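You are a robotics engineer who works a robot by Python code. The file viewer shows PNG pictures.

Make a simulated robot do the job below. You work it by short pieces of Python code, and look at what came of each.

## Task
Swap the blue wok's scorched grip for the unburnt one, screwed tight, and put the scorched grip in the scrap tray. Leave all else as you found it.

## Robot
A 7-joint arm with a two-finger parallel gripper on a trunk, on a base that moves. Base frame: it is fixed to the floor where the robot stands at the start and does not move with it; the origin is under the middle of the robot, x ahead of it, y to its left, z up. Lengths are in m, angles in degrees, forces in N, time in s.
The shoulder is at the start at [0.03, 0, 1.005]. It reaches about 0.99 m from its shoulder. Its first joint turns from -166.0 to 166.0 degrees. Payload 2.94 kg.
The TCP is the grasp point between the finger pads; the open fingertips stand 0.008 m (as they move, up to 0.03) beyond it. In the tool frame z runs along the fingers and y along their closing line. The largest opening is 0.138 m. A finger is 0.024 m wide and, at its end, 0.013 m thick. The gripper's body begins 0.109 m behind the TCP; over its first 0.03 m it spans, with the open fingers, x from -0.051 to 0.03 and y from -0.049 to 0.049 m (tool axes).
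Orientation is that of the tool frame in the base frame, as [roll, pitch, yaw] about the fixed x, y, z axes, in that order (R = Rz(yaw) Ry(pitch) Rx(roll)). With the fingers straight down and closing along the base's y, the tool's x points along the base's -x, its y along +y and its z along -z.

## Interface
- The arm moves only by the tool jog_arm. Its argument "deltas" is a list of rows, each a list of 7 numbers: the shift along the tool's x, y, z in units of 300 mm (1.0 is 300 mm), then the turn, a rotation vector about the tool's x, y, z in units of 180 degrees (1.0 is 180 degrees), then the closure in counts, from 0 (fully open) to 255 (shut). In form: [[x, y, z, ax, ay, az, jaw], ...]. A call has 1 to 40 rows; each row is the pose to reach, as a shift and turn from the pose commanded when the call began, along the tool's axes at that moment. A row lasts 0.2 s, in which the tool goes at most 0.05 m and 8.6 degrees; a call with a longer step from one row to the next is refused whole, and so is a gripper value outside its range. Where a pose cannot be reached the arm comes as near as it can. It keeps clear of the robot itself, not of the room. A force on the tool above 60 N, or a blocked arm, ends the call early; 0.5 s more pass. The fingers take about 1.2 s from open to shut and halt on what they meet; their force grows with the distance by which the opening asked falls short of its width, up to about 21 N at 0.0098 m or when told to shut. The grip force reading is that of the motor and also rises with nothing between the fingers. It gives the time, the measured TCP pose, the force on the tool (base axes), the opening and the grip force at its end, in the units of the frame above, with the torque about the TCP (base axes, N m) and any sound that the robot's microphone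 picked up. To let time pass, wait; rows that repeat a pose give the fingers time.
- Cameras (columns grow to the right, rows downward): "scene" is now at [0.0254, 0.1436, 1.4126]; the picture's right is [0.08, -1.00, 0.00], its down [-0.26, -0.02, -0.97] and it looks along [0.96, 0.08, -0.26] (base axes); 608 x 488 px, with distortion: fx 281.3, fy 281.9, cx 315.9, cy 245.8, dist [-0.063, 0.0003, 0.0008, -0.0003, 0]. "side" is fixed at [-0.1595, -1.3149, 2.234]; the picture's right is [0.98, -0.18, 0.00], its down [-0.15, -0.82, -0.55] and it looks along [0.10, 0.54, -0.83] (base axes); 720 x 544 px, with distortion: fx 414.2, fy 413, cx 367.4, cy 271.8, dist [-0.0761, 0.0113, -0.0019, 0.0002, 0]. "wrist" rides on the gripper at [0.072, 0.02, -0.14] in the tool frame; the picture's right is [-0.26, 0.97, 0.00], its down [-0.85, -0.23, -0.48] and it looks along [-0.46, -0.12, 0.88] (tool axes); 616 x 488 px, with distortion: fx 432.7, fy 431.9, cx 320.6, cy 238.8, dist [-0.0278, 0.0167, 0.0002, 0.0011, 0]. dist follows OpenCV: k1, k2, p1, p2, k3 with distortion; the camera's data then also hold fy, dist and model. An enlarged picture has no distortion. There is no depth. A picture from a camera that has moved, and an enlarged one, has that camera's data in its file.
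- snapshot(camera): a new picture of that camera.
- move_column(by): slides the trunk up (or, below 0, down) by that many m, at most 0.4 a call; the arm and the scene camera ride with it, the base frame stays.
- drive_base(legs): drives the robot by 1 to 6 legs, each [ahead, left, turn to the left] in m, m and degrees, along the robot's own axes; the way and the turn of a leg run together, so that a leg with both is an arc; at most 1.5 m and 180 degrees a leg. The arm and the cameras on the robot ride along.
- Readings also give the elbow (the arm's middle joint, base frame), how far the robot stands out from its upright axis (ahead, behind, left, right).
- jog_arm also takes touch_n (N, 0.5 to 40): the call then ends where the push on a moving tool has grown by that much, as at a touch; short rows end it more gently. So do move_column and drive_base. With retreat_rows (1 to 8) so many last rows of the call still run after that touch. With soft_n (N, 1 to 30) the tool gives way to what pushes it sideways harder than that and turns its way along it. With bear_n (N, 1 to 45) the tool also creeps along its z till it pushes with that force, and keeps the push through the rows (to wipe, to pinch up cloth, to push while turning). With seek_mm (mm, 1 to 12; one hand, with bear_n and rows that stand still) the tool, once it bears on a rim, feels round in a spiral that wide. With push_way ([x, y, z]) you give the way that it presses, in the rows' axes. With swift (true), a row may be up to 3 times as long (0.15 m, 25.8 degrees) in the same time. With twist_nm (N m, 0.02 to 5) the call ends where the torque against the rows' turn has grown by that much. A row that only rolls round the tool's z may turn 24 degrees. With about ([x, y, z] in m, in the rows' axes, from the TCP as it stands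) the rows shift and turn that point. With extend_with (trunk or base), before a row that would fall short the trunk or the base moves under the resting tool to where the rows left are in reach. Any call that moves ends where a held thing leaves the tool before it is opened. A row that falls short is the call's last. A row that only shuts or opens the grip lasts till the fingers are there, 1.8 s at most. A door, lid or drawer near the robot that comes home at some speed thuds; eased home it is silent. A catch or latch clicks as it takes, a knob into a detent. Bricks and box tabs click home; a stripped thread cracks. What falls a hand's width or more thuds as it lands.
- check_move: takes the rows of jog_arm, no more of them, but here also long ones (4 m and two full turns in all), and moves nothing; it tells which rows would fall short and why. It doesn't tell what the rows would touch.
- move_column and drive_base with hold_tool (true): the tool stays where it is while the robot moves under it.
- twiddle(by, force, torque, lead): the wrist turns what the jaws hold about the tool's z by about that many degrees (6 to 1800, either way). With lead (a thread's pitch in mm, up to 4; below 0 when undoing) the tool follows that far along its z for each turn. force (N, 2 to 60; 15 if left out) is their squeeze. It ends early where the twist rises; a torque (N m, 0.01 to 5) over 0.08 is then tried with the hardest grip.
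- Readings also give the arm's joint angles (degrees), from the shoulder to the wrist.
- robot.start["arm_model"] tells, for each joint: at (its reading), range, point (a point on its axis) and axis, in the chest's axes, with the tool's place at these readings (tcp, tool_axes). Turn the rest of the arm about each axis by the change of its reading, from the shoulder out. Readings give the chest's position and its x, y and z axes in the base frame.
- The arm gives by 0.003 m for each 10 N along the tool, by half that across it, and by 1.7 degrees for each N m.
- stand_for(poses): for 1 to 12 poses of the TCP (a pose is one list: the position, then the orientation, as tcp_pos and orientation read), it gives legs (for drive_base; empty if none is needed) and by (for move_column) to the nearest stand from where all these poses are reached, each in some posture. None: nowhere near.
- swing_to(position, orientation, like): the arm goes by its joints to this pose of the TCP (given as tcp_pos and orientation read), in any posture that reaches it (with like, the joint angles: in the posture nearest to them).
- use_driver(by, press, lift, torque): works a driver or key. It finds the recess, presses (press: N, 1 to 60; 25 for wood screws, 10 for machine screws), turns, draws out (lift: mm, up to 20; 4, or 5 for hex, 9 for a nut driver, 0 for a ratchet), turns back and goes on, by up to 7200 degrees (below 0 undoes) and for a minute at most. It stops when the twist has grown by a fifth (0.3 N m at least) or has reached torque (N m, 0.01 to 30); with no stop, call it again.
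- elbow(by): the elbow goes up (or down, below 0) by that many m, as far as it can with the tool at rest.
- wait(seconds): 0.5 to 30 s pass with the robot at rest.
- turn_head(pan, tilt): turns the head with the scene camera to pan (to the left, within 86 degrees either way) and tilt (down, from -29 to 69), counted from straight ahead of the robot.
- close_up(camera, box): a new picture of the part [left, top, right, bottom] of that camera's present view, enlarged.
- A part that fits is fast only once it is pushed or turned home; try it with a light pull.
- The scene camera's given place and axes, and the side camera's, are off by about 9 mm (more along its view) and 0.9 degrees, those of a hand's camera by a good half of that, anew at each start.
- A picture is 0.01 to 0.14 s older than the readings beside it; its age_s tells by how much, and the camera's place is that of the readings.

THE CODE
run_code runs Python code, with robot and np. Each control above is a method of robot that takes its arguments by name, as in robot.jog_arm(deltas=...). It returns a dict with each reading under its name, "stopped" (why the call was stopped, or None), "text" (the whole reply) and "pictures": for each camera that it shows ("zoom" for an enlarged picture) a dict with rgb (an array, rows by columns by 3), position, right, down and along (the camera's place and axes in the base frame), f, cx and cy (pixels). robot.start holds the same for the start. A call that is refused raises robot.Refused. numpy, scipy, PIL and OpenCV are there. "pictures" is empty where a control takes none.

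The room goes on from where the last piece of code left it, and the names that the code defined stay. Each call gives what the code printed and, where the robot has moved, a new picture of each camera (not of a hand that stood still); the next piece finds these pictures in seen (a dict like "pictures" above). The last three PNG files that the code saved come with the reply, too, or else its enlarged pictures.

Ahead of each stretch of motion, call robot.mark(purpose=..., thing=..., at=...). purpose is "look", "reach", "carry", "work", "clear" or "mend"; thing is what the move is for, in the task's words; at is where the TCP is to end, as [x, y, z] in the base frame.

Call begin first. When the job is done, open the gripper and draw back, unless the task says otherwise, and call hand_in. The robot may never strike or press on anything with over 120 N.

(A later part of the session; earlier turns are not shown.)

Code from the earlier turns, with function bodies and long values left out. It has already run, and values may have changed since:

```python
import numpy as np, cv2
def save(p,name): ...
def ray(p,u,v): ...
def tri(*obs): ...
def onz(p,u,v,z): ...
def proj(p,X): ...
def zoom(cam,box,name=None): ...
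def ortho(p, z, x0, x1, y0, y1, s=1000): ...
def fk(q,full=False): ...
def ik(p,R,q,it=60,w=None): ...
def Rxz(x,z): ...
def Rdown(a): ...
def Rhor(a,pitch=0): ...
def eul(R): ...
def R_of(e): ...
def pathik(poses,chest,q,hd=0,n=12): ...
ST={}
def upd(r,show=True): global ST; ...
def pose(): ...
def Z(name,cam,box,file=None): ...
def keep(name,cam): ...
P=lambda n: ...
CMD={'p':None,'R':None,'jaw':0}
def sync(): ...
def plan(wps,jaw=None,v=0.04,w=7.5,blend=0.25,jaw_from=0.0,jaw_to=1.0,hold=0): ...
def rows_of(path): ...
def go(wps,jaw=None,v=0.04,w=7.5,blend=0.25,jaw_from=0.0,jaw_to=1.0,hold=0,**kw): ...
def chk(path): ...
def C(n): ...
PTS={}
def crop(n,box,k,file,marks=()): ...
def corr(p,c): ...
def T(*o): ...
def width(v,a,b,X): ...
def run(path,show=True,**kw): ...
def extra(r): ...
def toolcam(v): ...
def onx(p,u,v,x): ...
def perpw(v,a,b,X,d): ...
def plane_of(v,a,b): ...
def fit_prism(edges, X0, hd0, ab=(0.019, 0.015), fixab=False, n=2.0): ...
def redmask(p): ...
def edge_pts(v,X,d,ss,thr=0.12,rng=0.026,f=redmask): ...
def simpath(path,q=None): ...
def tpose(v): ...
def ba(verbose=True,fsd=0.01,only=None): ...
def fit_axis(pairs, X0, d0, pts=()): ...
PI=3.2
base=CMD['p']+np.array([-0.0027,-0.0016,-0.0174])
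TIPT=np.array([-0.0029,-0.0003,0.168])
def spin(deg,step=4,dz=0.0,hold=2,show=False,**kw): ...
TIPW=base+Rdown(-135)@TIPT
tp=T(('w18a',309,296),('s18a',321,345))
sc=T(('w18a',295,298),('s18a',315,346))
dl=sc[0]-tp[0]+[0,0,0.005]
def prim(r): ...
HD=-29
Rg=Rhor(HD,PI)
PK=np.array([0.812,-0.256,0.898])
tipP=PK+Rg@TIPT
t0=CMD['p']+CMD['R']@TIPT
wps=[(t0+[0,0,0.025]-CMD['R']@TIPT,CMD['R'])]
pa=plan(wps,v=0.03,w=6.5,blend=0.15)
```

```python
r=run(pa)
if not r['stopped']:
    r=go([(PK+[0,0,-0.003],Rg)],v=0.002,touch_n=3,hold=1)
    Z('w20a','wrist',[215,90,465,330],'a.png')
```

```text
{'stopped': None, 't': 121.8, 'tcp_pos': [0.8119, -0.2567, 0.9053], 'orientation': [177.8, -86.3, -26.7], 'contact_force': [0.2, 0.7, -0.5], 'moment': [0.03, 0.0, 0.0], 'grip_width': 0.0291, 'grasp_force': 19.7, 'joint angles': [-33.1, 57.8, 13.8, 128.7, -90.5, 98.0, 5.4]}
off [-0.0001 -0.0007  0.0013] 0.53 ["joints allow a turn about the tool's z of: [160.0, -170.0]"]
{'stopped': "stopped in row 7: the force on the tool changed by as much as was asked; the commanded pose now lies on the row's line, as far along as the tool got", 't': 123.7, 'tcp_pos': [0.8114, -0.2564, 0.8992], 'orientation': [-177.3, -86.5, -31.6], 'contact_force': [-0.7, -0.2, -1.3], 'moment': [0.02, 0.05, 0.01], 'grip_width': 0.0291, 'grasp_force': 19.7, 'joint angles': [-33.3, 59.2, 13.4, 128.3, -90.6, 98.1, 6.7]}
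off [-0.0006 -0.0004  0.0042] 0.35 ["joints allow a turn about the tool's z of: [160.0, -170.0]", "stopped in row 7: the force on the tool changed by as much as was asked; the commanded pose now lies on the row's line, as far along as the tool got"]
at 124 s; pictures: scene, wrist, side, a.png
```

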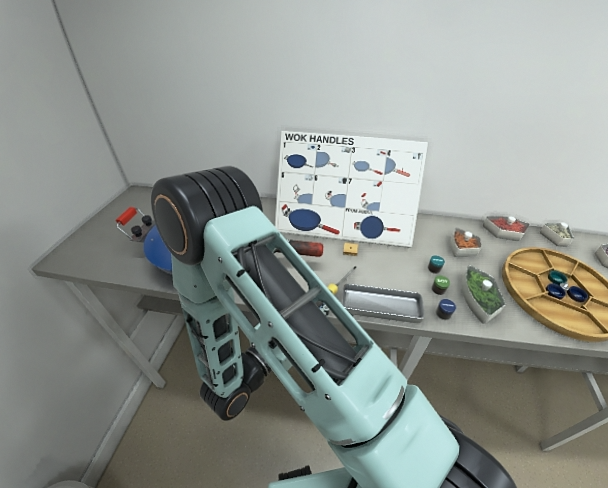

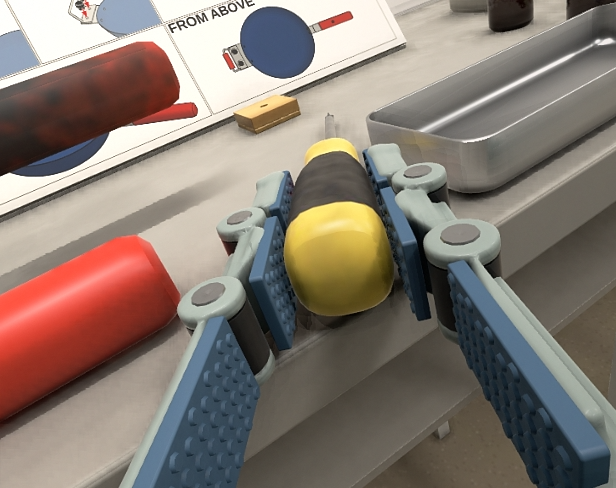

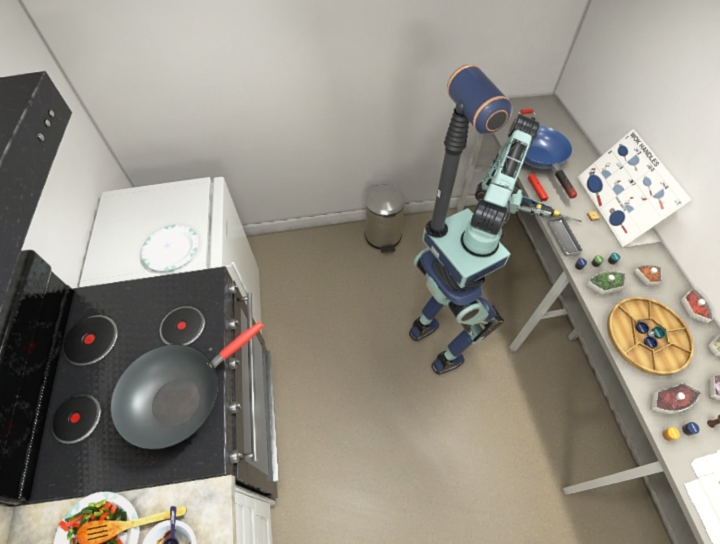

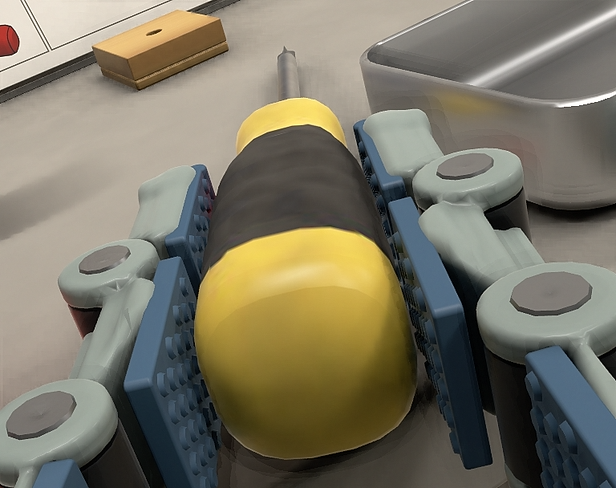

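```python
robot.mark(purpose='clear',thing='screwdriver',at=[float(a) for a in PK-0.075*Rg[:,2]])
r=run([(CMD['p']+[0,0,-0.0005],CMD['R'],205),(CMD['p']+[0,0,-0.0005],CMD['R'],192),(CMD['p'],CMD['R'],180)])
PARK2=(CMD['p'].copy(),CMD['R'].copy())
Z('w21a','wrist',[215,90,465,330],'a.png')
```

```text
{'stopped': None, 't': 124.8, 'tcp_pos': [0.8101, -0.2564, 0.8985], 'orientation': [-178.8, -86.7, -30.1], 'contact_force': [0.4, 0.5, 0.3], 'moment': [-0.01, -0.01, 0.01], 'grip_width': 0.0403, 'grasp_force': 0.0, 'joint angles': [-33.5, 59.5, 13.3, 127.8, -90.4, 98.3, 6.5]}
off [-0.0013  0.     -0.0007] 0.22 ["joints allow a turn about the tool's z of: [160.0, -170.0]"]
at 125 s; pictures: scene, wrist, side, a.png
```

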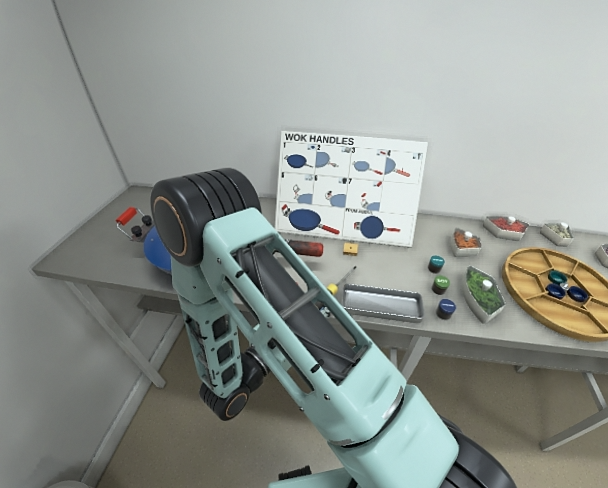

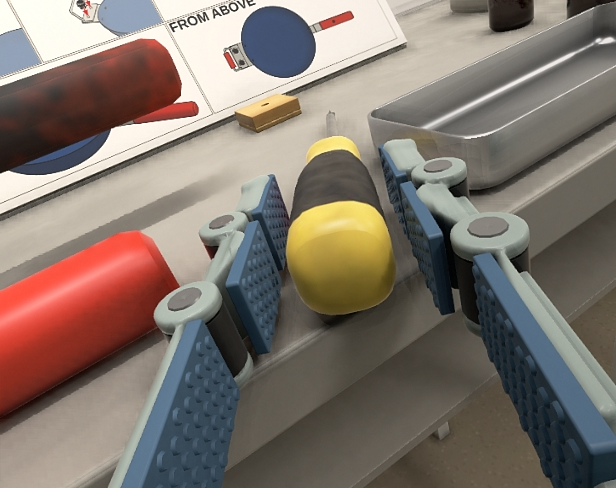

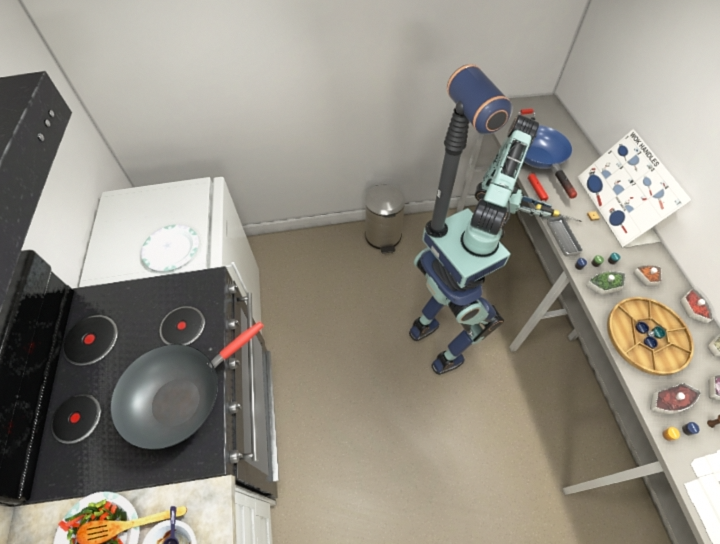

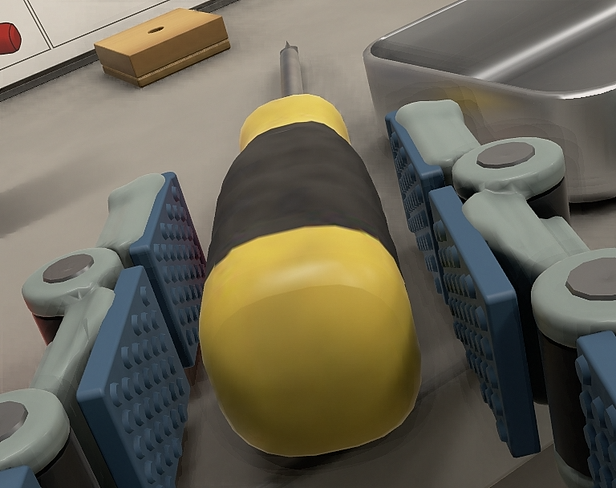

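```python
SCR=np.array([0.9357,-0.1575,0.9697])
robot.mark(purpose='reach',thing='screw of the scorched grip',at=[0.9357,-0.1575,0.995])
wps=[(CMD['p']-0.008*Rg[:,2]+[0,0,0.045],Rhor(HD,10)),([0.85,-0.225,1.02],Rhor(-50,52)),([0.93,-0.162,1.035],Rhor(-88,86)),([SCR[0],SCR[1],1.010],Rdown(-90))]
pa=plan(wps,jaw=205,jaw_from=0.4,v=0.03,w=7,blend=0.2)
q=simpath(pa)
r=run(pa)
keep('w22','wrist')
Z('w22a','wrist',[250,110,400,230],'a.png');Z('s22a','scene',[262,212,312,252],'b.png')
```

```text
0 [ 0.81  -0.256  0.906] [-33.  57.  14. 129. -90.  98.   6.] err 0.000 elbow [ 0.64 -0.16  1.27] wrist [ 0.57 -0.12  0.93]
3 [ 0.813 -0.247  0.96 ] [-24.  38.  23. 132. -85.  86. -10.] err 0.000 elbow [ 0.61 -0.24  1.37] wrist [ 0.6  -0.11  1.05]
6 [ 0.833 -0.235  0.992] [-12.  25.  28. 123. -69.  73. -32.] err 0.000 elbow [ 0.59 -0.31  1.42] wrist [ 0.67 -0.09  1.15]
9 [ 0.855 -0.221  1.02 ] [ -2.  22.  30. 109. -50.  70. -51.] err 0.000 elbow [ 0.59 -0.34  1.43] wrist [ 0.75 -0.1   1.24]
12 [ 0.887 -0.196  1.027] [  3.  27.  30.  95. -37.  72. -53.] err 0.000 elbow [ 0.62 -0.35  1.41] wrist [ 0.83 -0.1   1.28]
15 [ 0.918 -0.171  1.033] [  8.  32.  30.  83. -25.  74. -51.] err 0.000 elbow [ 0.66 -0.36  1.39] wrist [ 0.91 -0.13  1.3 ]
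18 [ 0.936 -0.158  1.01 ] [ 11.  35.  31.  81. -19.  68. -49.] err 0.000 elbow [ 0.67 -0.37  1.38] wrist [ 0.94 -0.16  1.28]
{'stopped': None, 't': 129.1, 'tcp_pos': [0.9373, -0.1582, 1.0084], 'orientation': [-179.8, -0.5, -90.3], 'contact_force': [0.0, 0.0, 0.1], 'moment': [0.0, -0.01, 0.02], 'grip_width': 0.0276, 'grasp_force': 0.1, 'joint angles': [10.5, 35.5, 29.8, 81.0, -18.6, 68.4, -48.8]}
off [ 0.0016 -0.0007 -0.0016] 0.62 ["joints allow a turn about the tool's z of: [270.0, -140.0]"]
at 129 s; pictures: scene, wrist, side, a.png, b.png
```

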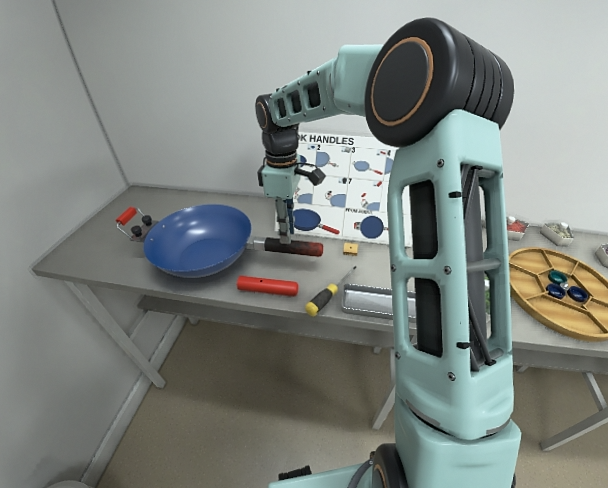

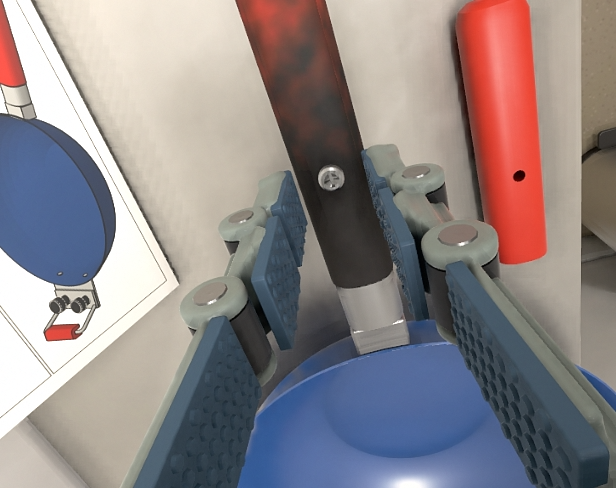

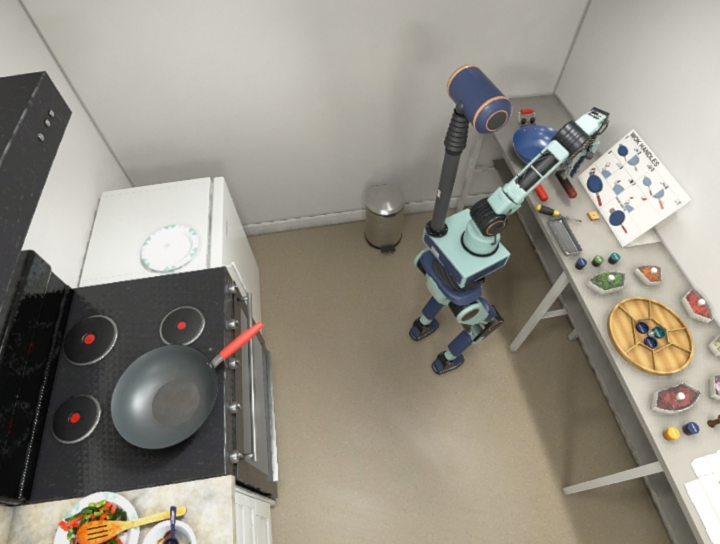

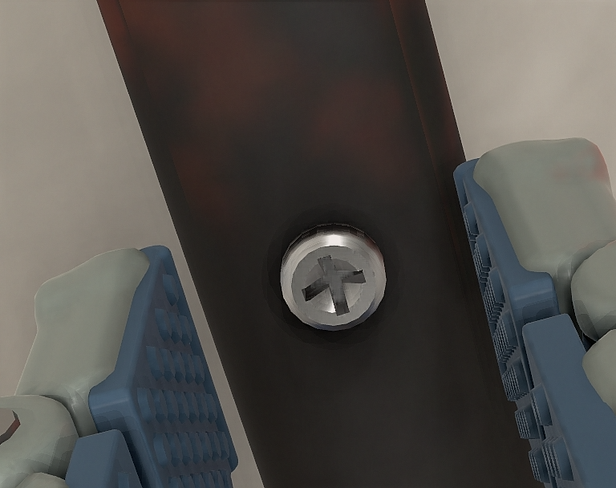

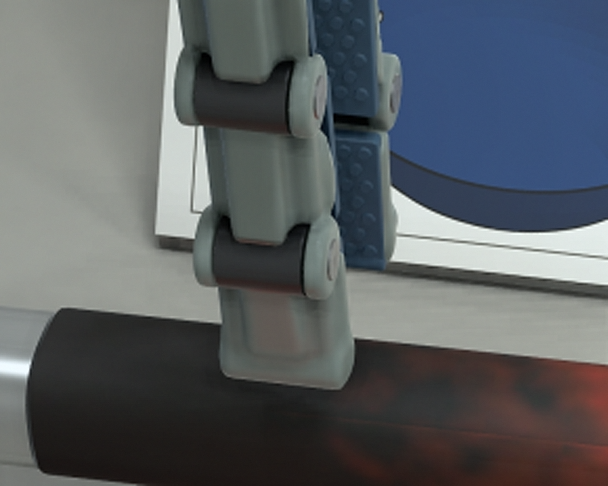

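```python
tc=toolcam('w22a');t,R=tpose('w22')
print('tips',onx(tc,166,248,0.0117),onx(tc,455,170,0.0117))
s=onz(C('w22a'),333,285,0.9697);print('screw',s,R.T@(s-t),t,CMD['p'])
o,d=ray(tc,333,278);ang=np.arccos(ray(tc,280.5,276)[1]@ray(tc,386,280)[1]);print('by size',o+d*0.01088/ang)
print(T(('w22a',333,285),('s19a',315,346)))
```

```text
tips [ 0.0117 -0.0139  0.0262] [0.0117 0.014  0.0263]
screw [ 0.9378 -0.1584  0.9697] [ 0.0739 -0.1468  0.0591] [ 0.8115 -0.2559  0.8988] [ 0.9362 -0.1577  1.0095]
by size [-0.0005 -0.0005  0.0397]
(array([ 0.9379, -0.1574,  0.9689]), [0.0006, 0.0006])
at 129 s; pictures: none, as the robot has not moved
```

```python
t,R=tpose('w22a')
r=go([(CMD['p']+CMD['R']@[-0.0004,-0.0005,0.0148],None)],jaw=222,v=0.004,touch_n=3,hold=1)
Z('w23a','wrist',[250,110,400,230],'a.png');Z('s23a','scene',[262,212,312,252],'b.png')
```

```text
{'stopped': None, 't': 131.5, 'tcp_pos': [0.9351, -0.1573, 0.9952], 'orientation': [-179.9, 0.0, -90.5], 'contact_force': [-0.9, -0.2, 0.1], 'moment': [-0.04, 0.0, 0.01], 'grip_width': 0.0173, 'grasp_force': 0.2, 'joint angles': [10.7, 36.2, 29.6, 82.2, -18.6, 66.3, -48.8]}
off [-0.0016  0.      0.0005] 0.44 ["joints allow a turn about the tool's z of: [270.0, -140.0]"]
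at 132 s; pictures: scene, wrist, side, a.png, b.png
```

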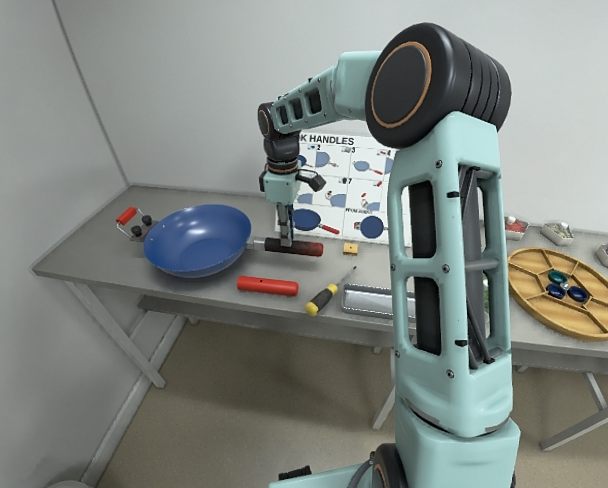

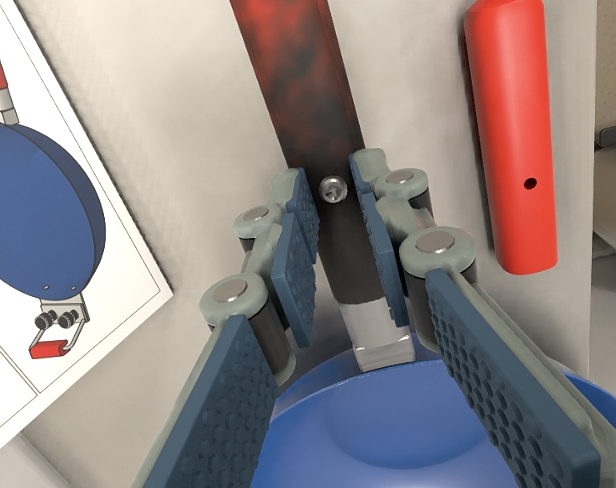

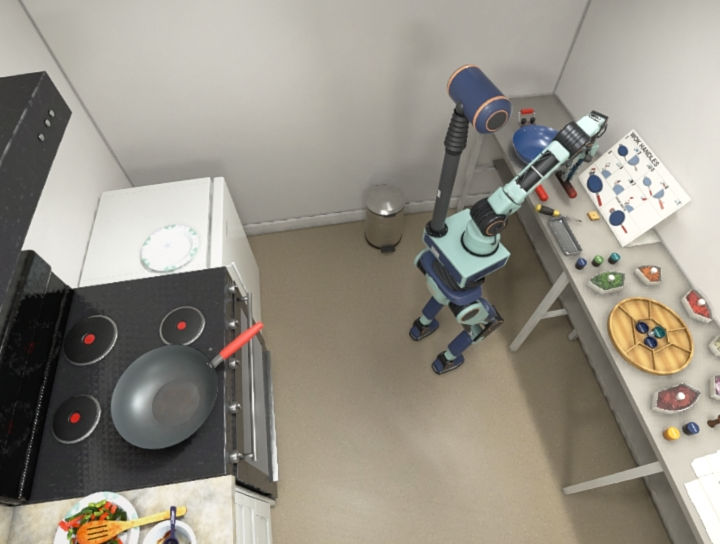

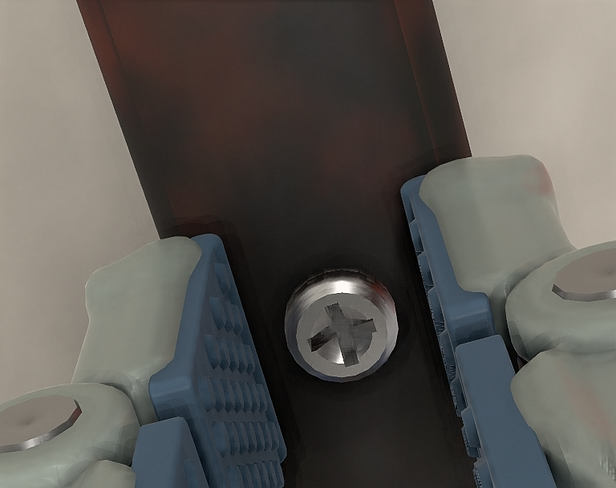

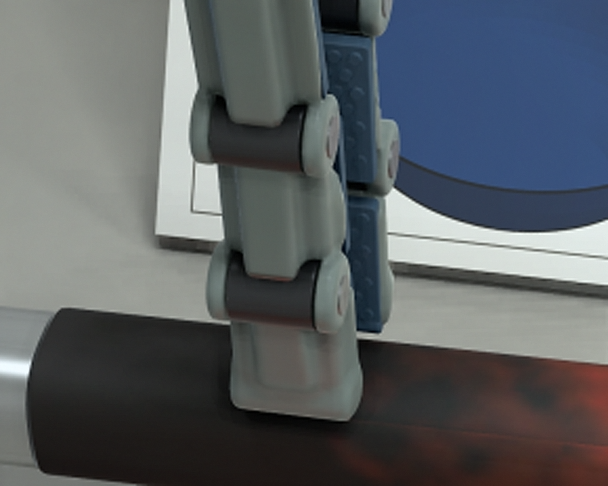

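```python
def head(v,a,b,top=None):
    tc=toolcam(v);o,d1=ray(tc,*a);_,d2=ray(tc,*b);ang=np.arccos(d1@d2);d=d1+d2;d/=np.linalg.norm(d);return o+d*0.01088/ang
tc=toolcam('w23a');print('tips',onx(tc,219,236,0.0117),onx(tc,402,187,0.0117),onx(tc,286,455,-0.0117))
print('head',head('w23a',(285.5,322),(398,328)),'top',onx(tc,342,334,0))
t,R=tpose('w23a');print(t,ST['tcp_pos'],CMD['p'])
```

```text
tips [ 0.0117 -0.0087  0.0256] [0.0117 0.0089 0.0255] [-0.0117 -0.0087  0.025 ]
head [-0.0005 -0.      0.0268] top [0.     0.     0.0233]
[ 0.9384 -0.1581  0.9952] [0.9351, -0.1573, 0.9952] [ 0.9362 -0.1573  0.9949]
at 132 s; pictures: none, as the robot has not moved
```

```python
z0=CMD['p'][2]
r=go([(CMD['p']+[0,0,-0.007],None)],v=0.001,touch_n=2.5,hold=1)
Z('w24a','wrist',[250,110,400,230],'a.png');Z('s24a','scene',[262,212,312,252],'b.png');print(tpose('w24a')[0],z0)
```

```text
{'stopped': "stopped in row 7: the force on the tool changed by as much as was asked; the commanded pose now lies on the row's line, as far along as the tool got", 't': 133.4, 'tcp_pos': [0.9361, -0.1575, 0.9917], 'orientation': [-179.9, 0.0, -90.5], 'contact_force': [0.4, -0.1, 0.5], 'moment': [0.0, 0.02, -0.02], 'grip_width': 0.0173, 'grasp_force': 0.1, 'joint angles': [10.5, 36.4, 29.5, 82.4, -18.7, 66.0, -48.6]}
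off [-0.0001 -0.0002  0.0038] 0.31 ["joints allow a turn about the tool's z of: [270.0, -150.0]", "stopped in row 7: the force on the tool changed by as much as was asked; the commanded pose now lies on the row's line, as far along as the tool got"]
[ 0.9366 -0.157   0.9911] 0.9948636724442675
at 133 s; pictures: scene, wrist, side, a.png, b.png
```

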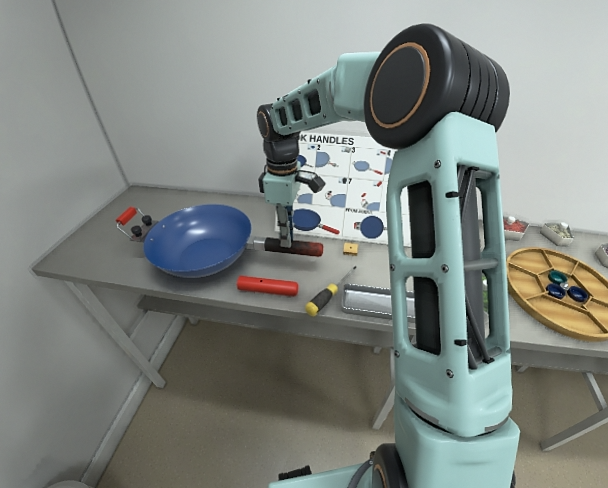

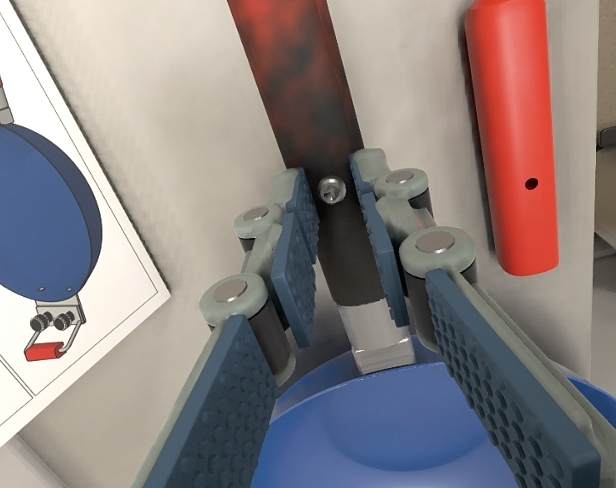

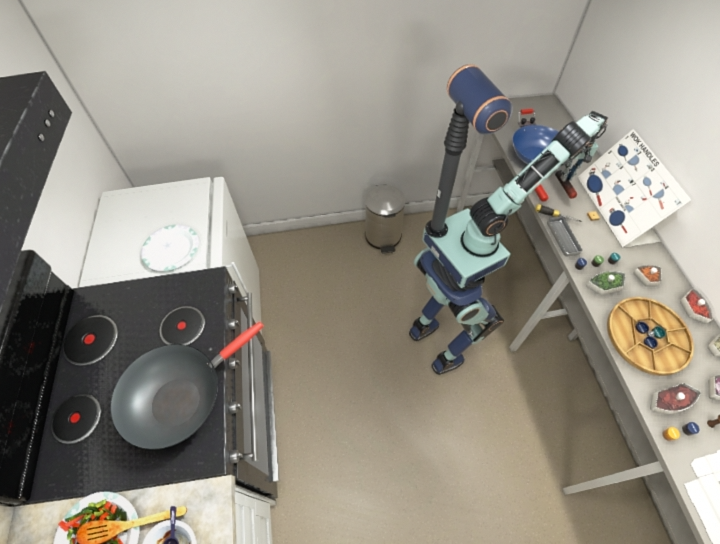

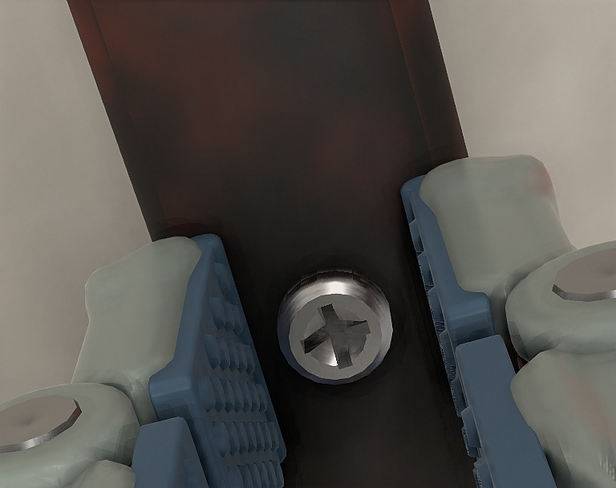

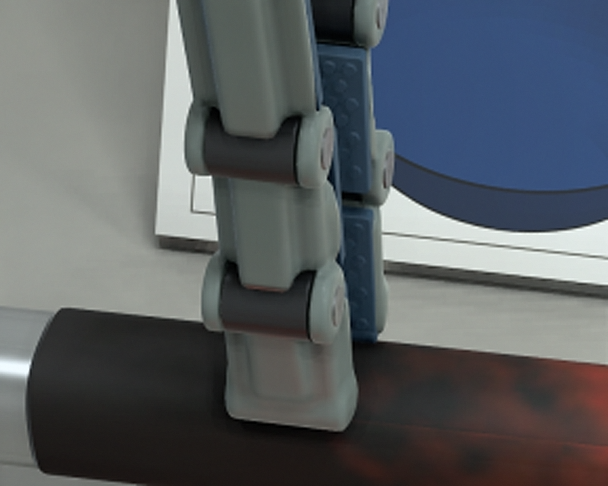

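```python
print(head('w24a',(277.5,324),(392.5,330)),onx(toolcam('w24a'),335,338,0))
robot.mark(purpose='work',thing='screw of the scorched grip',at=[0.9365,-0.158,0.998])
r=go([(CMD['p']+CMD['R']@[0.0005,-0.0007,-0.0016],None)],v=0.002)
Z_SEAT=CMD['p'].copy()
r=prim(robot.twiddle(by=-1800,force=12,lead=-0.8))
Z('w25a','wrist',[250,110,400,230],'a.png');Z('s25a','scene',[262,212,312,252],'b.png')
```

```text
[ 0.0008 -0.0004  0.0233] [ 0.     -0.0007  0.0228]
{'stopped': None, 't': 134.0, 'tcp_pos': [0.9371, -0.1575, 0.9931], 'orientation': [-179.9, 0.0, -90.5], 'contact_force': [-0.2, 0.5, -0.6], 'moment': [0.0, -0.01, 0.0], 'grip_width': 0.0173, 'grasp_force': 0.2, 'joint angles': [10.7, 36.3, 29.5, 82.5, -18.6, 66.1, -48.8]}
off [ 0.0003  0.0005 -0.0002] 0.0 ["joints allow a turn about the tool's z of: [270.0, -140.0]"]
{'stopped': 'it has come off its thread and is still held', 't': 199.5, 'tcp_pos': [0.9378, -0.157, 1.0029], 'orientation': [179.3, -0.2, 30.4], 'contact_force': [0.3, -0.5, 0.1], 'moment': [-0.01, -0.02, 0.01], 'grip_width': 0.0108, 'grasp_force': 20.9, 'joint angles': [18.4, 39.3, 43.1, 81.6, -28.2, 69.8, -163.2]}
['fingers rolled: -1020.0', 'strokes: 7', 'stopped: it has come off its thread and is still held']
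at 200 s; pictures: scene, wrist, side, a.png, b.png
```

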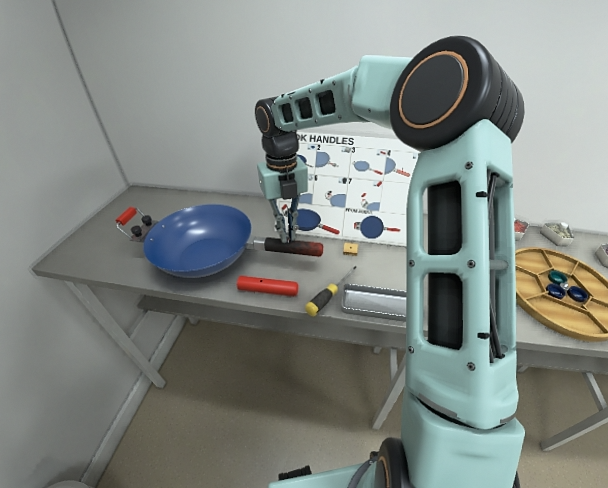

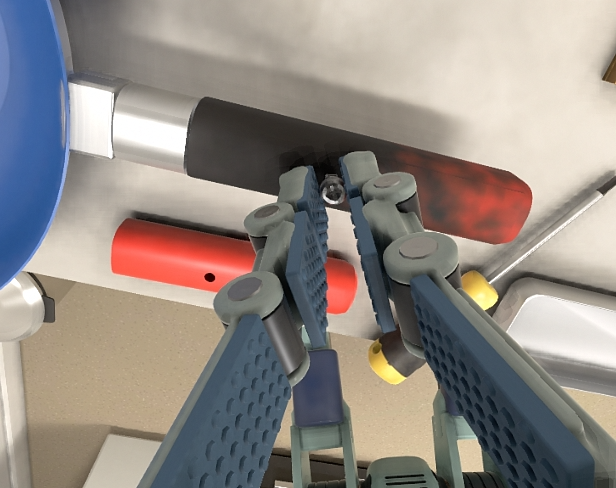

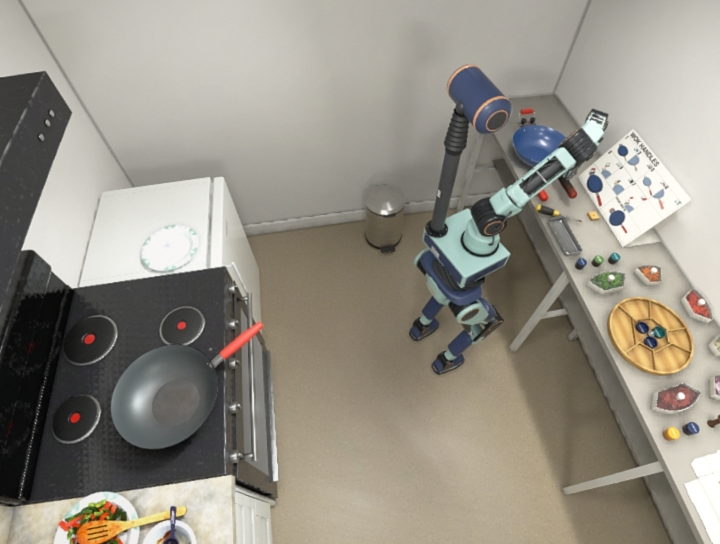

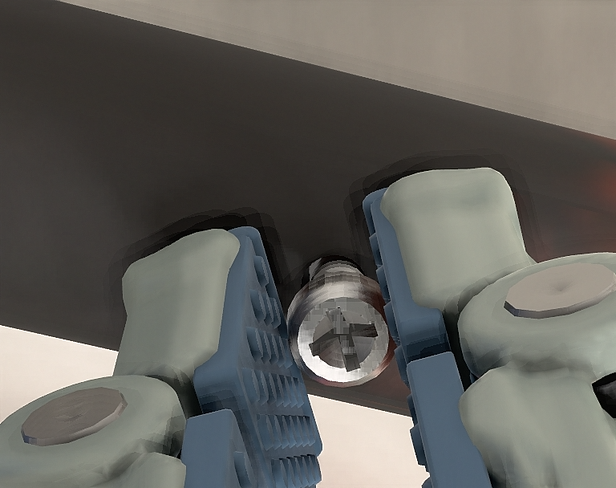

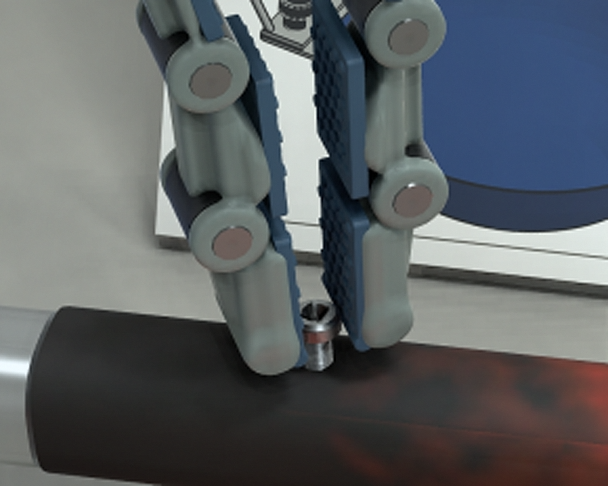

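```python
CMD['jaw']=255
SCR_OUT=(CMD['p'].copy(),CMD['R'].copy())
BH=PTS['blockhole'].copy();print(BH)
robot.mark(purpose='carry',thing='screw (to its rest in the wooden block)',at=[float(BH[0]),float(BH[1]),0.928])
r=go([(CMD['p']+[0,0,0.022],None)],v=0.008,show=False)
Z('s26a','scene',[262,207,312,247],'b.png')
pa=plan([([0.99,-0.24,1.03],Rdown(-30)),([BH[0],BH[1],0.985],Rdown(-85)),([BH[0],BH[1],0.948],Rdown(-90))],v=0.025,w=7.5,blend=0.2)
simpath(pa)
r=run(pa)
Z('w27a','wrist',[250,110,400,230],'a.png');Z('s27a','scene',[326,215,376,260],'c.png')
```

```text
[ 1.0232 -0.3199  0.8935]
0 [ 0.939 -0.16   1.025] [  18.   38.   43.   80.  -27.   73. -163.] err 0.000 elbow [ 0.69 -0.39  1.37] wrist [ 0.94 -0.16  1.3 ]
3 [ 0.957 -0.188  1.027] [  17.   36.   35.   78.  -22.   72. -149.] err 0.000 elbow [ 0.68 -0.39  1.38] wrist [ 0.96 -0.19  1.3 ]
6 [ 0.976 -0.218  1.029] [  17.   36.   30.   76.  -18.   72. -133.] err 0.000 elbow [ 0.68 -0.39  1.38] wrist [ 0.98 -0.22  1.3 ]
9 [ 0.994 -0.25   1.025] [  18.   37.   25.   75.  -16.   72. -116.] err 0.000 elbow [ 0.68 -0.4   1.37] wrist [ 0.99 -0.25  1.3 ]
12 [ 1.007 -0.282  1.006] [ 18.  37.  20.  75. -13.  69. -99.] err 0.000 elbow [ 0.69 -0.4   1.37] wrist [ 1.01 -0.28  1.28]
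15 [ 1.021 -0.314  0.987] [ 18.  39.  15.  75. -10.  67. -82.] err 0.000 elbow [ 0.7  -0.41  1.36] wrist [ 1.02 -0.31  1.26]
18 [ 1.023 -0.32   0.948] [ 17.  41.  12.  77.  -9.  62. -74.] err 0.000 elbow [ 0.71 -0.4   1.35] wrist [ 1.02 -0.32  1.22]
{'stopped': None, 't': 205.2, 'tcp_pos': [1.0221, -0.3194, 0.9468], 'orientation': [179.7, 0.1, -89.6], 'contact_force': [0.3, 0.0, 1.2], 'moment': [-0.01, -0.03, 0.07], 'grip_width': 0.0108, 'grasp_force': 21.1, 'joint angles': [19.1, 41.9, 15.3, 77.0, -11.2, 62.8, -73.6]}
off [-0.0011  0.0005 -0.0012] 0.51 ["joints allow a turn about the tool's z of: [280.0, -120.0]"]
at 205 s; pictures: scene, wrist, side, b.png, a.png, c.png
```

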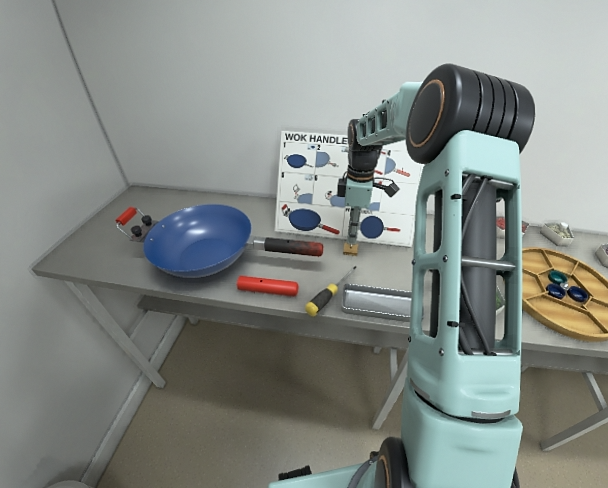

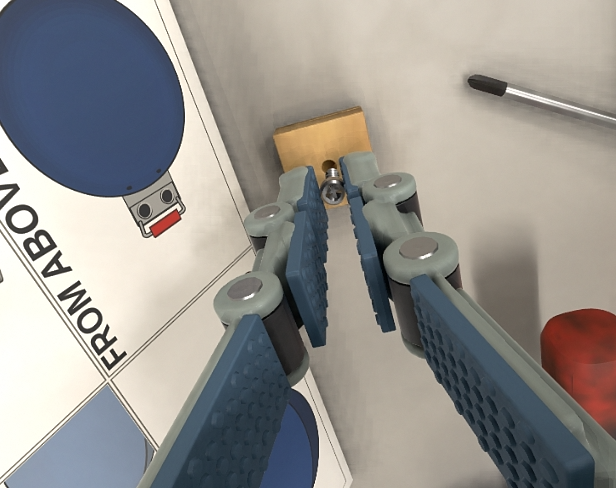

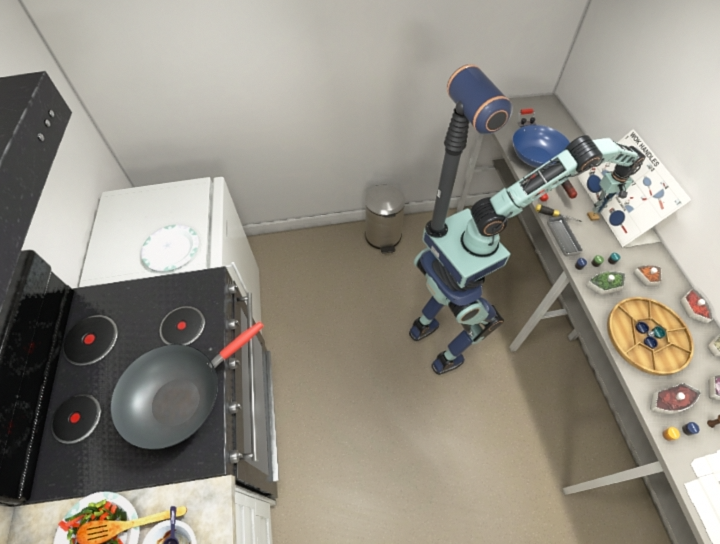

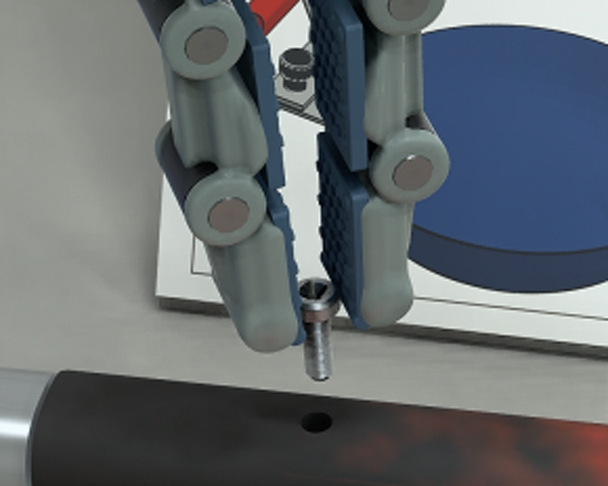

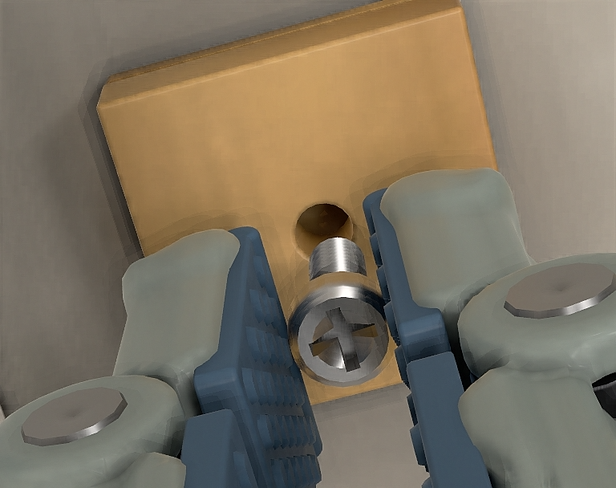

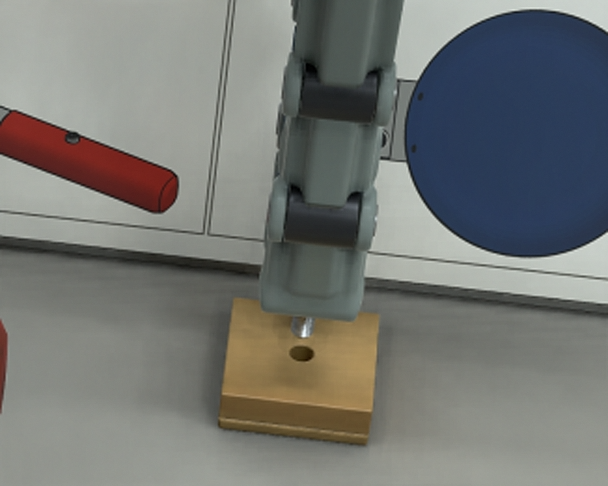

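```python
st=T(('w27a',336.5,257),('s27a',303,332));ho=T(('w27a',324,231),('s27a',301.5,353.5));print(st,ho,ho[0]-st[0])
t,R=tpose('w27a');print('tip in tool',R.T@(st[0]-t),'hole in tool',R.T@(ho[0]-t),'head',head('w27a',(288,330),(391,333)),onx(toolcam('w27a'),342,335,0))
print('old hole',onz(C('s26a'),316,422,0.9652),T(('s26a',316,422),('w25a',336,278)))
```

```text
(array([ 1.0227, -0.3197,  0.9014]), [0.0, 0.0]) (array([ 1.0237, -0.32  ,  0.8929]), [0.0001, 0.0001]) [ 0.001  -0.0003 -0.0085]
tip in tool [-0.0005  0.0001  0.0456] hole in tool [-0.0002 -0.001   0.0541] head [-0.007  -0.0015  0.0412] [0.     0.     0.0231]
old hole [ 0.9372 -0.1571  0.9652] (array([ 0.9382, -0.1577,  0.9645]), [0.0009, 0.0009])
at 205 s; pictures: none, as the robot has not moved
```

```python
p1=CMD['p']+[0.001,-0.0003,0]
r=go([(p1+[0,0,-0.005],None),(p1+[0,0,-0.021],None)],v=0.002,blend=0.1,touch_n=2.5)
Z('w28a','wrist',[250,110,400,230],'a.png');Z('s28a','scene',[326,215,376,260],'c.png');print(p1)
```

```text
{'stopped': "stopped in row 12: the force on the tool changed by as much as was asked; the commanded pose now lies on the row's line, as far along as the tool got", 't': 208.0, 'tcp_pos': [1.024, -0.3201, 0.9305], 'orientation': [179.7, 0.1, -89.6], 'contact_force': [0.3, 0.2, 1.2], 'moment': [-0.06, -0.04, 0.0], 'grip_width': 0.0108, 'grasp_force': 21.0, 'joint angles': [18.9, 43.2, 15.0, 77.4, -11.5, 61.0, -73.4]}
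off [ 0.0001 -0.      0.0039] 0.36 ["joints allow a turn about the tool's z of: [280.0, -120.0]", "stopped in row 12: the force on the tool changed by as much as was asked; the commanded pose now lies on the row's line, as far along as the tool got"]
[ 1.0239 -0.3201  0.9476]
at 208 s; pictures: scene, wrist, side, a.png, c.png
```

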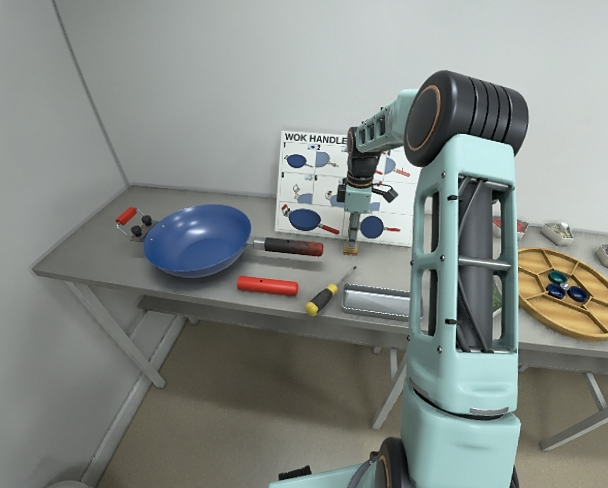

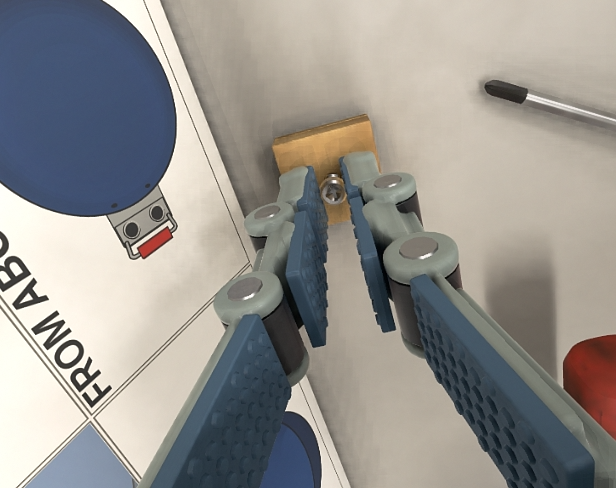

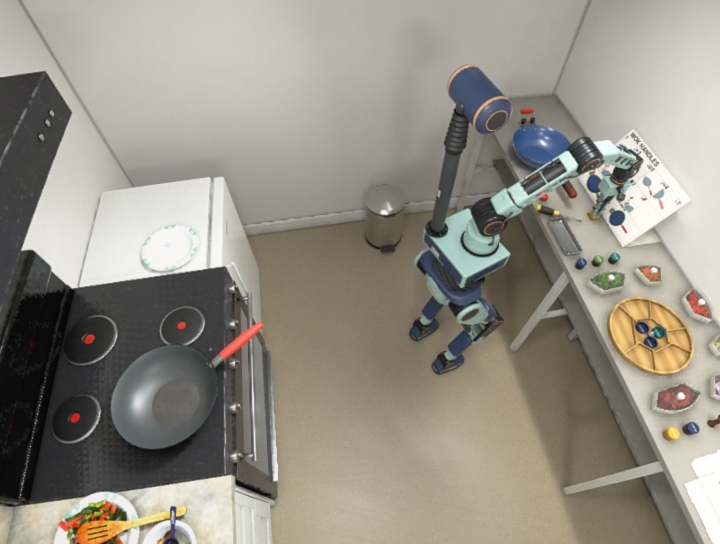

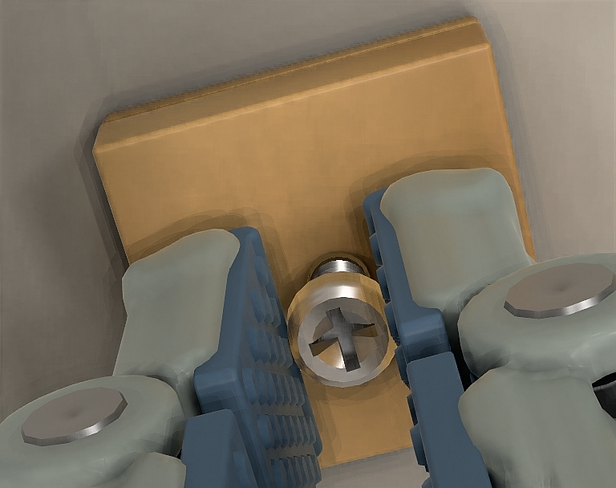

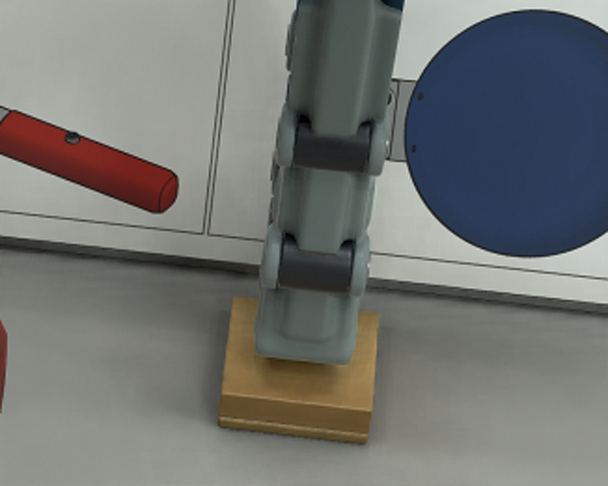

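```python
BLK=(CMD['p'].copy(),CMD['R'].copy())
robot.mark(purpose='clear',thing='screw',at=[1.024,-0.32,0.96])
r=run([(CMD['p'],CMD['R'],222)],show=False)
Z('w29a','wrist',[250,110,400,230],'b.png')
robot.mark(purpose='reach',thing='scorched grip',at=[0.937,-0.172,0.962])
r=go([(CMD['p']+[0,0,0.04],None),([0.985,-0.26,1.02],None),([0.937,-0.172,1.025],Rdown(-90)),([0.937,-0.172,0.985],None)],jaw=160,jaw_from=0.1,jaw_to=0.7,v=0.03,blend=0.2)
Z('w30a','wrist',[220,100,460,420],'a.png')
```

```text
{'stopped': None, 't': 211.1, 'tcp_pos': [0.9369, -0.1713, 0.9852], 'orientation': [-180.0, 0.1, -90.1], 'contact_force': [0.5, 0.2, -0.5], 'moment': [-0.01, 0.0, -0.01], 'grip_width': 0.0516, 'grasp_force': 0.1, 'joint angles': [4.5, 34.0, 17.7, 84.5, -11.0, 63.2, -55.4]}
off [-0.0001  0.0007  0.0002] 0.14 ["joints allow a turn about the tool's z of: [270.0, -150.0]"]
at 211 s; pictures: scene, wrist, side, b.png, a.png
```

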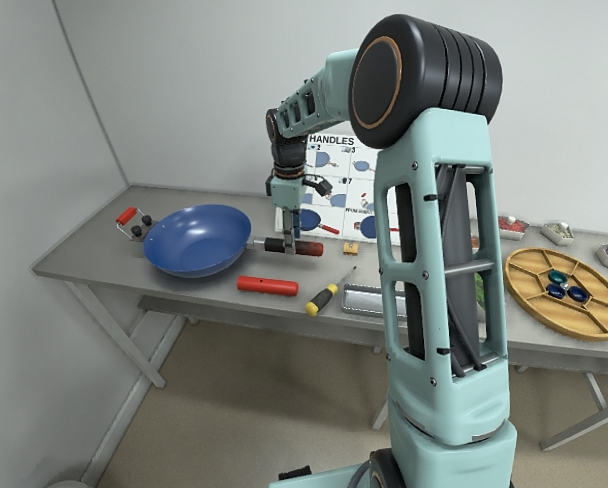

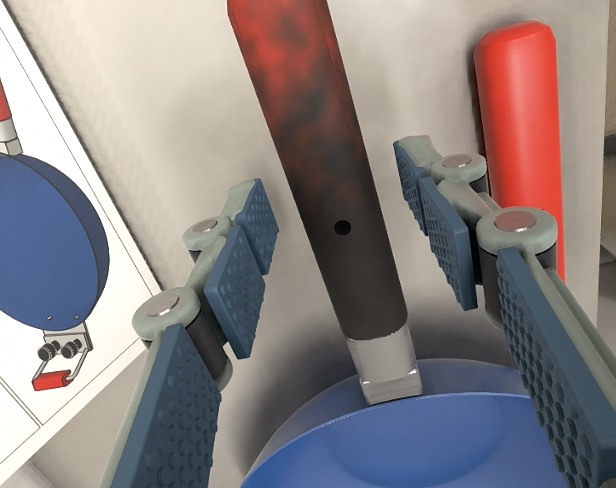

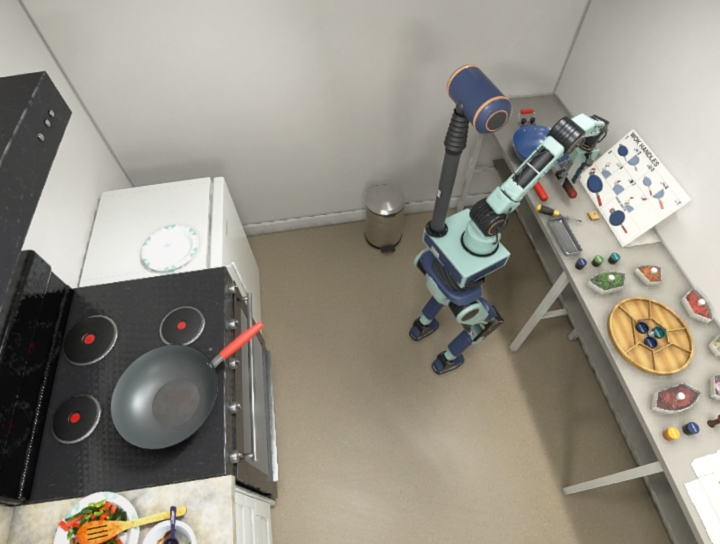

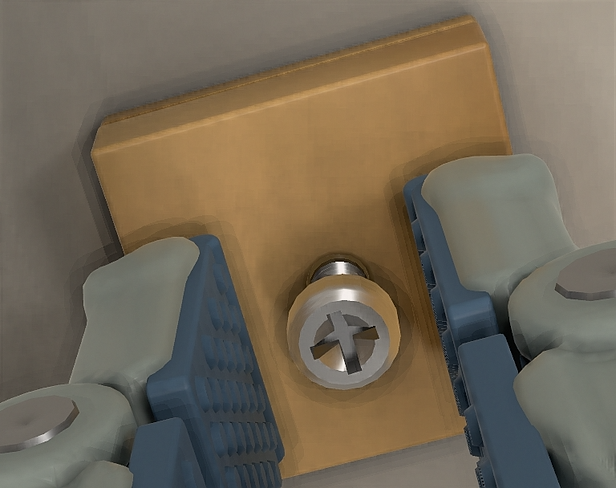

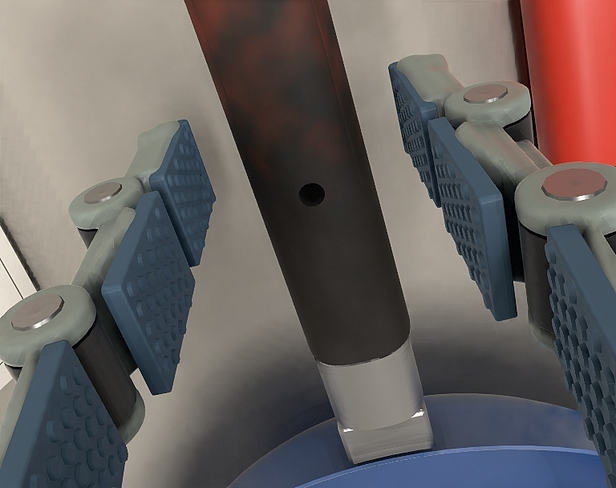

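```python
def gripaxis(v,L,Rr,z,frame='tool'):
    # L,Rr: two points on each silhouette edge -> axis points at height z
    p=toolcam(v) if frame=='tool' else C(v);ns=[]
    for a,b in(L,Rr):
        o,d1=ray(p,*a);_,d2=ray(p,*b);n=np.cross(d1,d2);ns.append(n/np.linalg.norm(n))
    n=ns[0]+ns[1];n/=np.linalg.norm(n);d=np.cross(ns[0],ns[1]);d/=np.linalg.norm(d)
    return o,n,d,np.arccos(ns[0]@ns[1])
o,n,d,ang=gripaxis('w30a',[(186,0),(316,358)],[(328,0),(409,322)],0)
zt=0.9852-0.9485
for x in(-0.07,0,0.07):
    y=o[1]-(n[0]*(x-o[0])+n[2]*(zt-o[2]))/n[1];print(x,y)
print(d,ang,'dist',0.0163/np.sin(ang/2),'hole',onz(toolcam('w30a'),312,194,zt-0.017))
```

```text
-0.07 0.0012007255233709713
0 -0.00032996540362356837
0.07 -0.0018606563306181063
[-0.9988  0.0182  0.0465] 0.20126793768437073 dist 0.16224685305960043 hole [-0.0139  0.      0.0197]
at 211 s; pictures: none, as the robot has not moved
```

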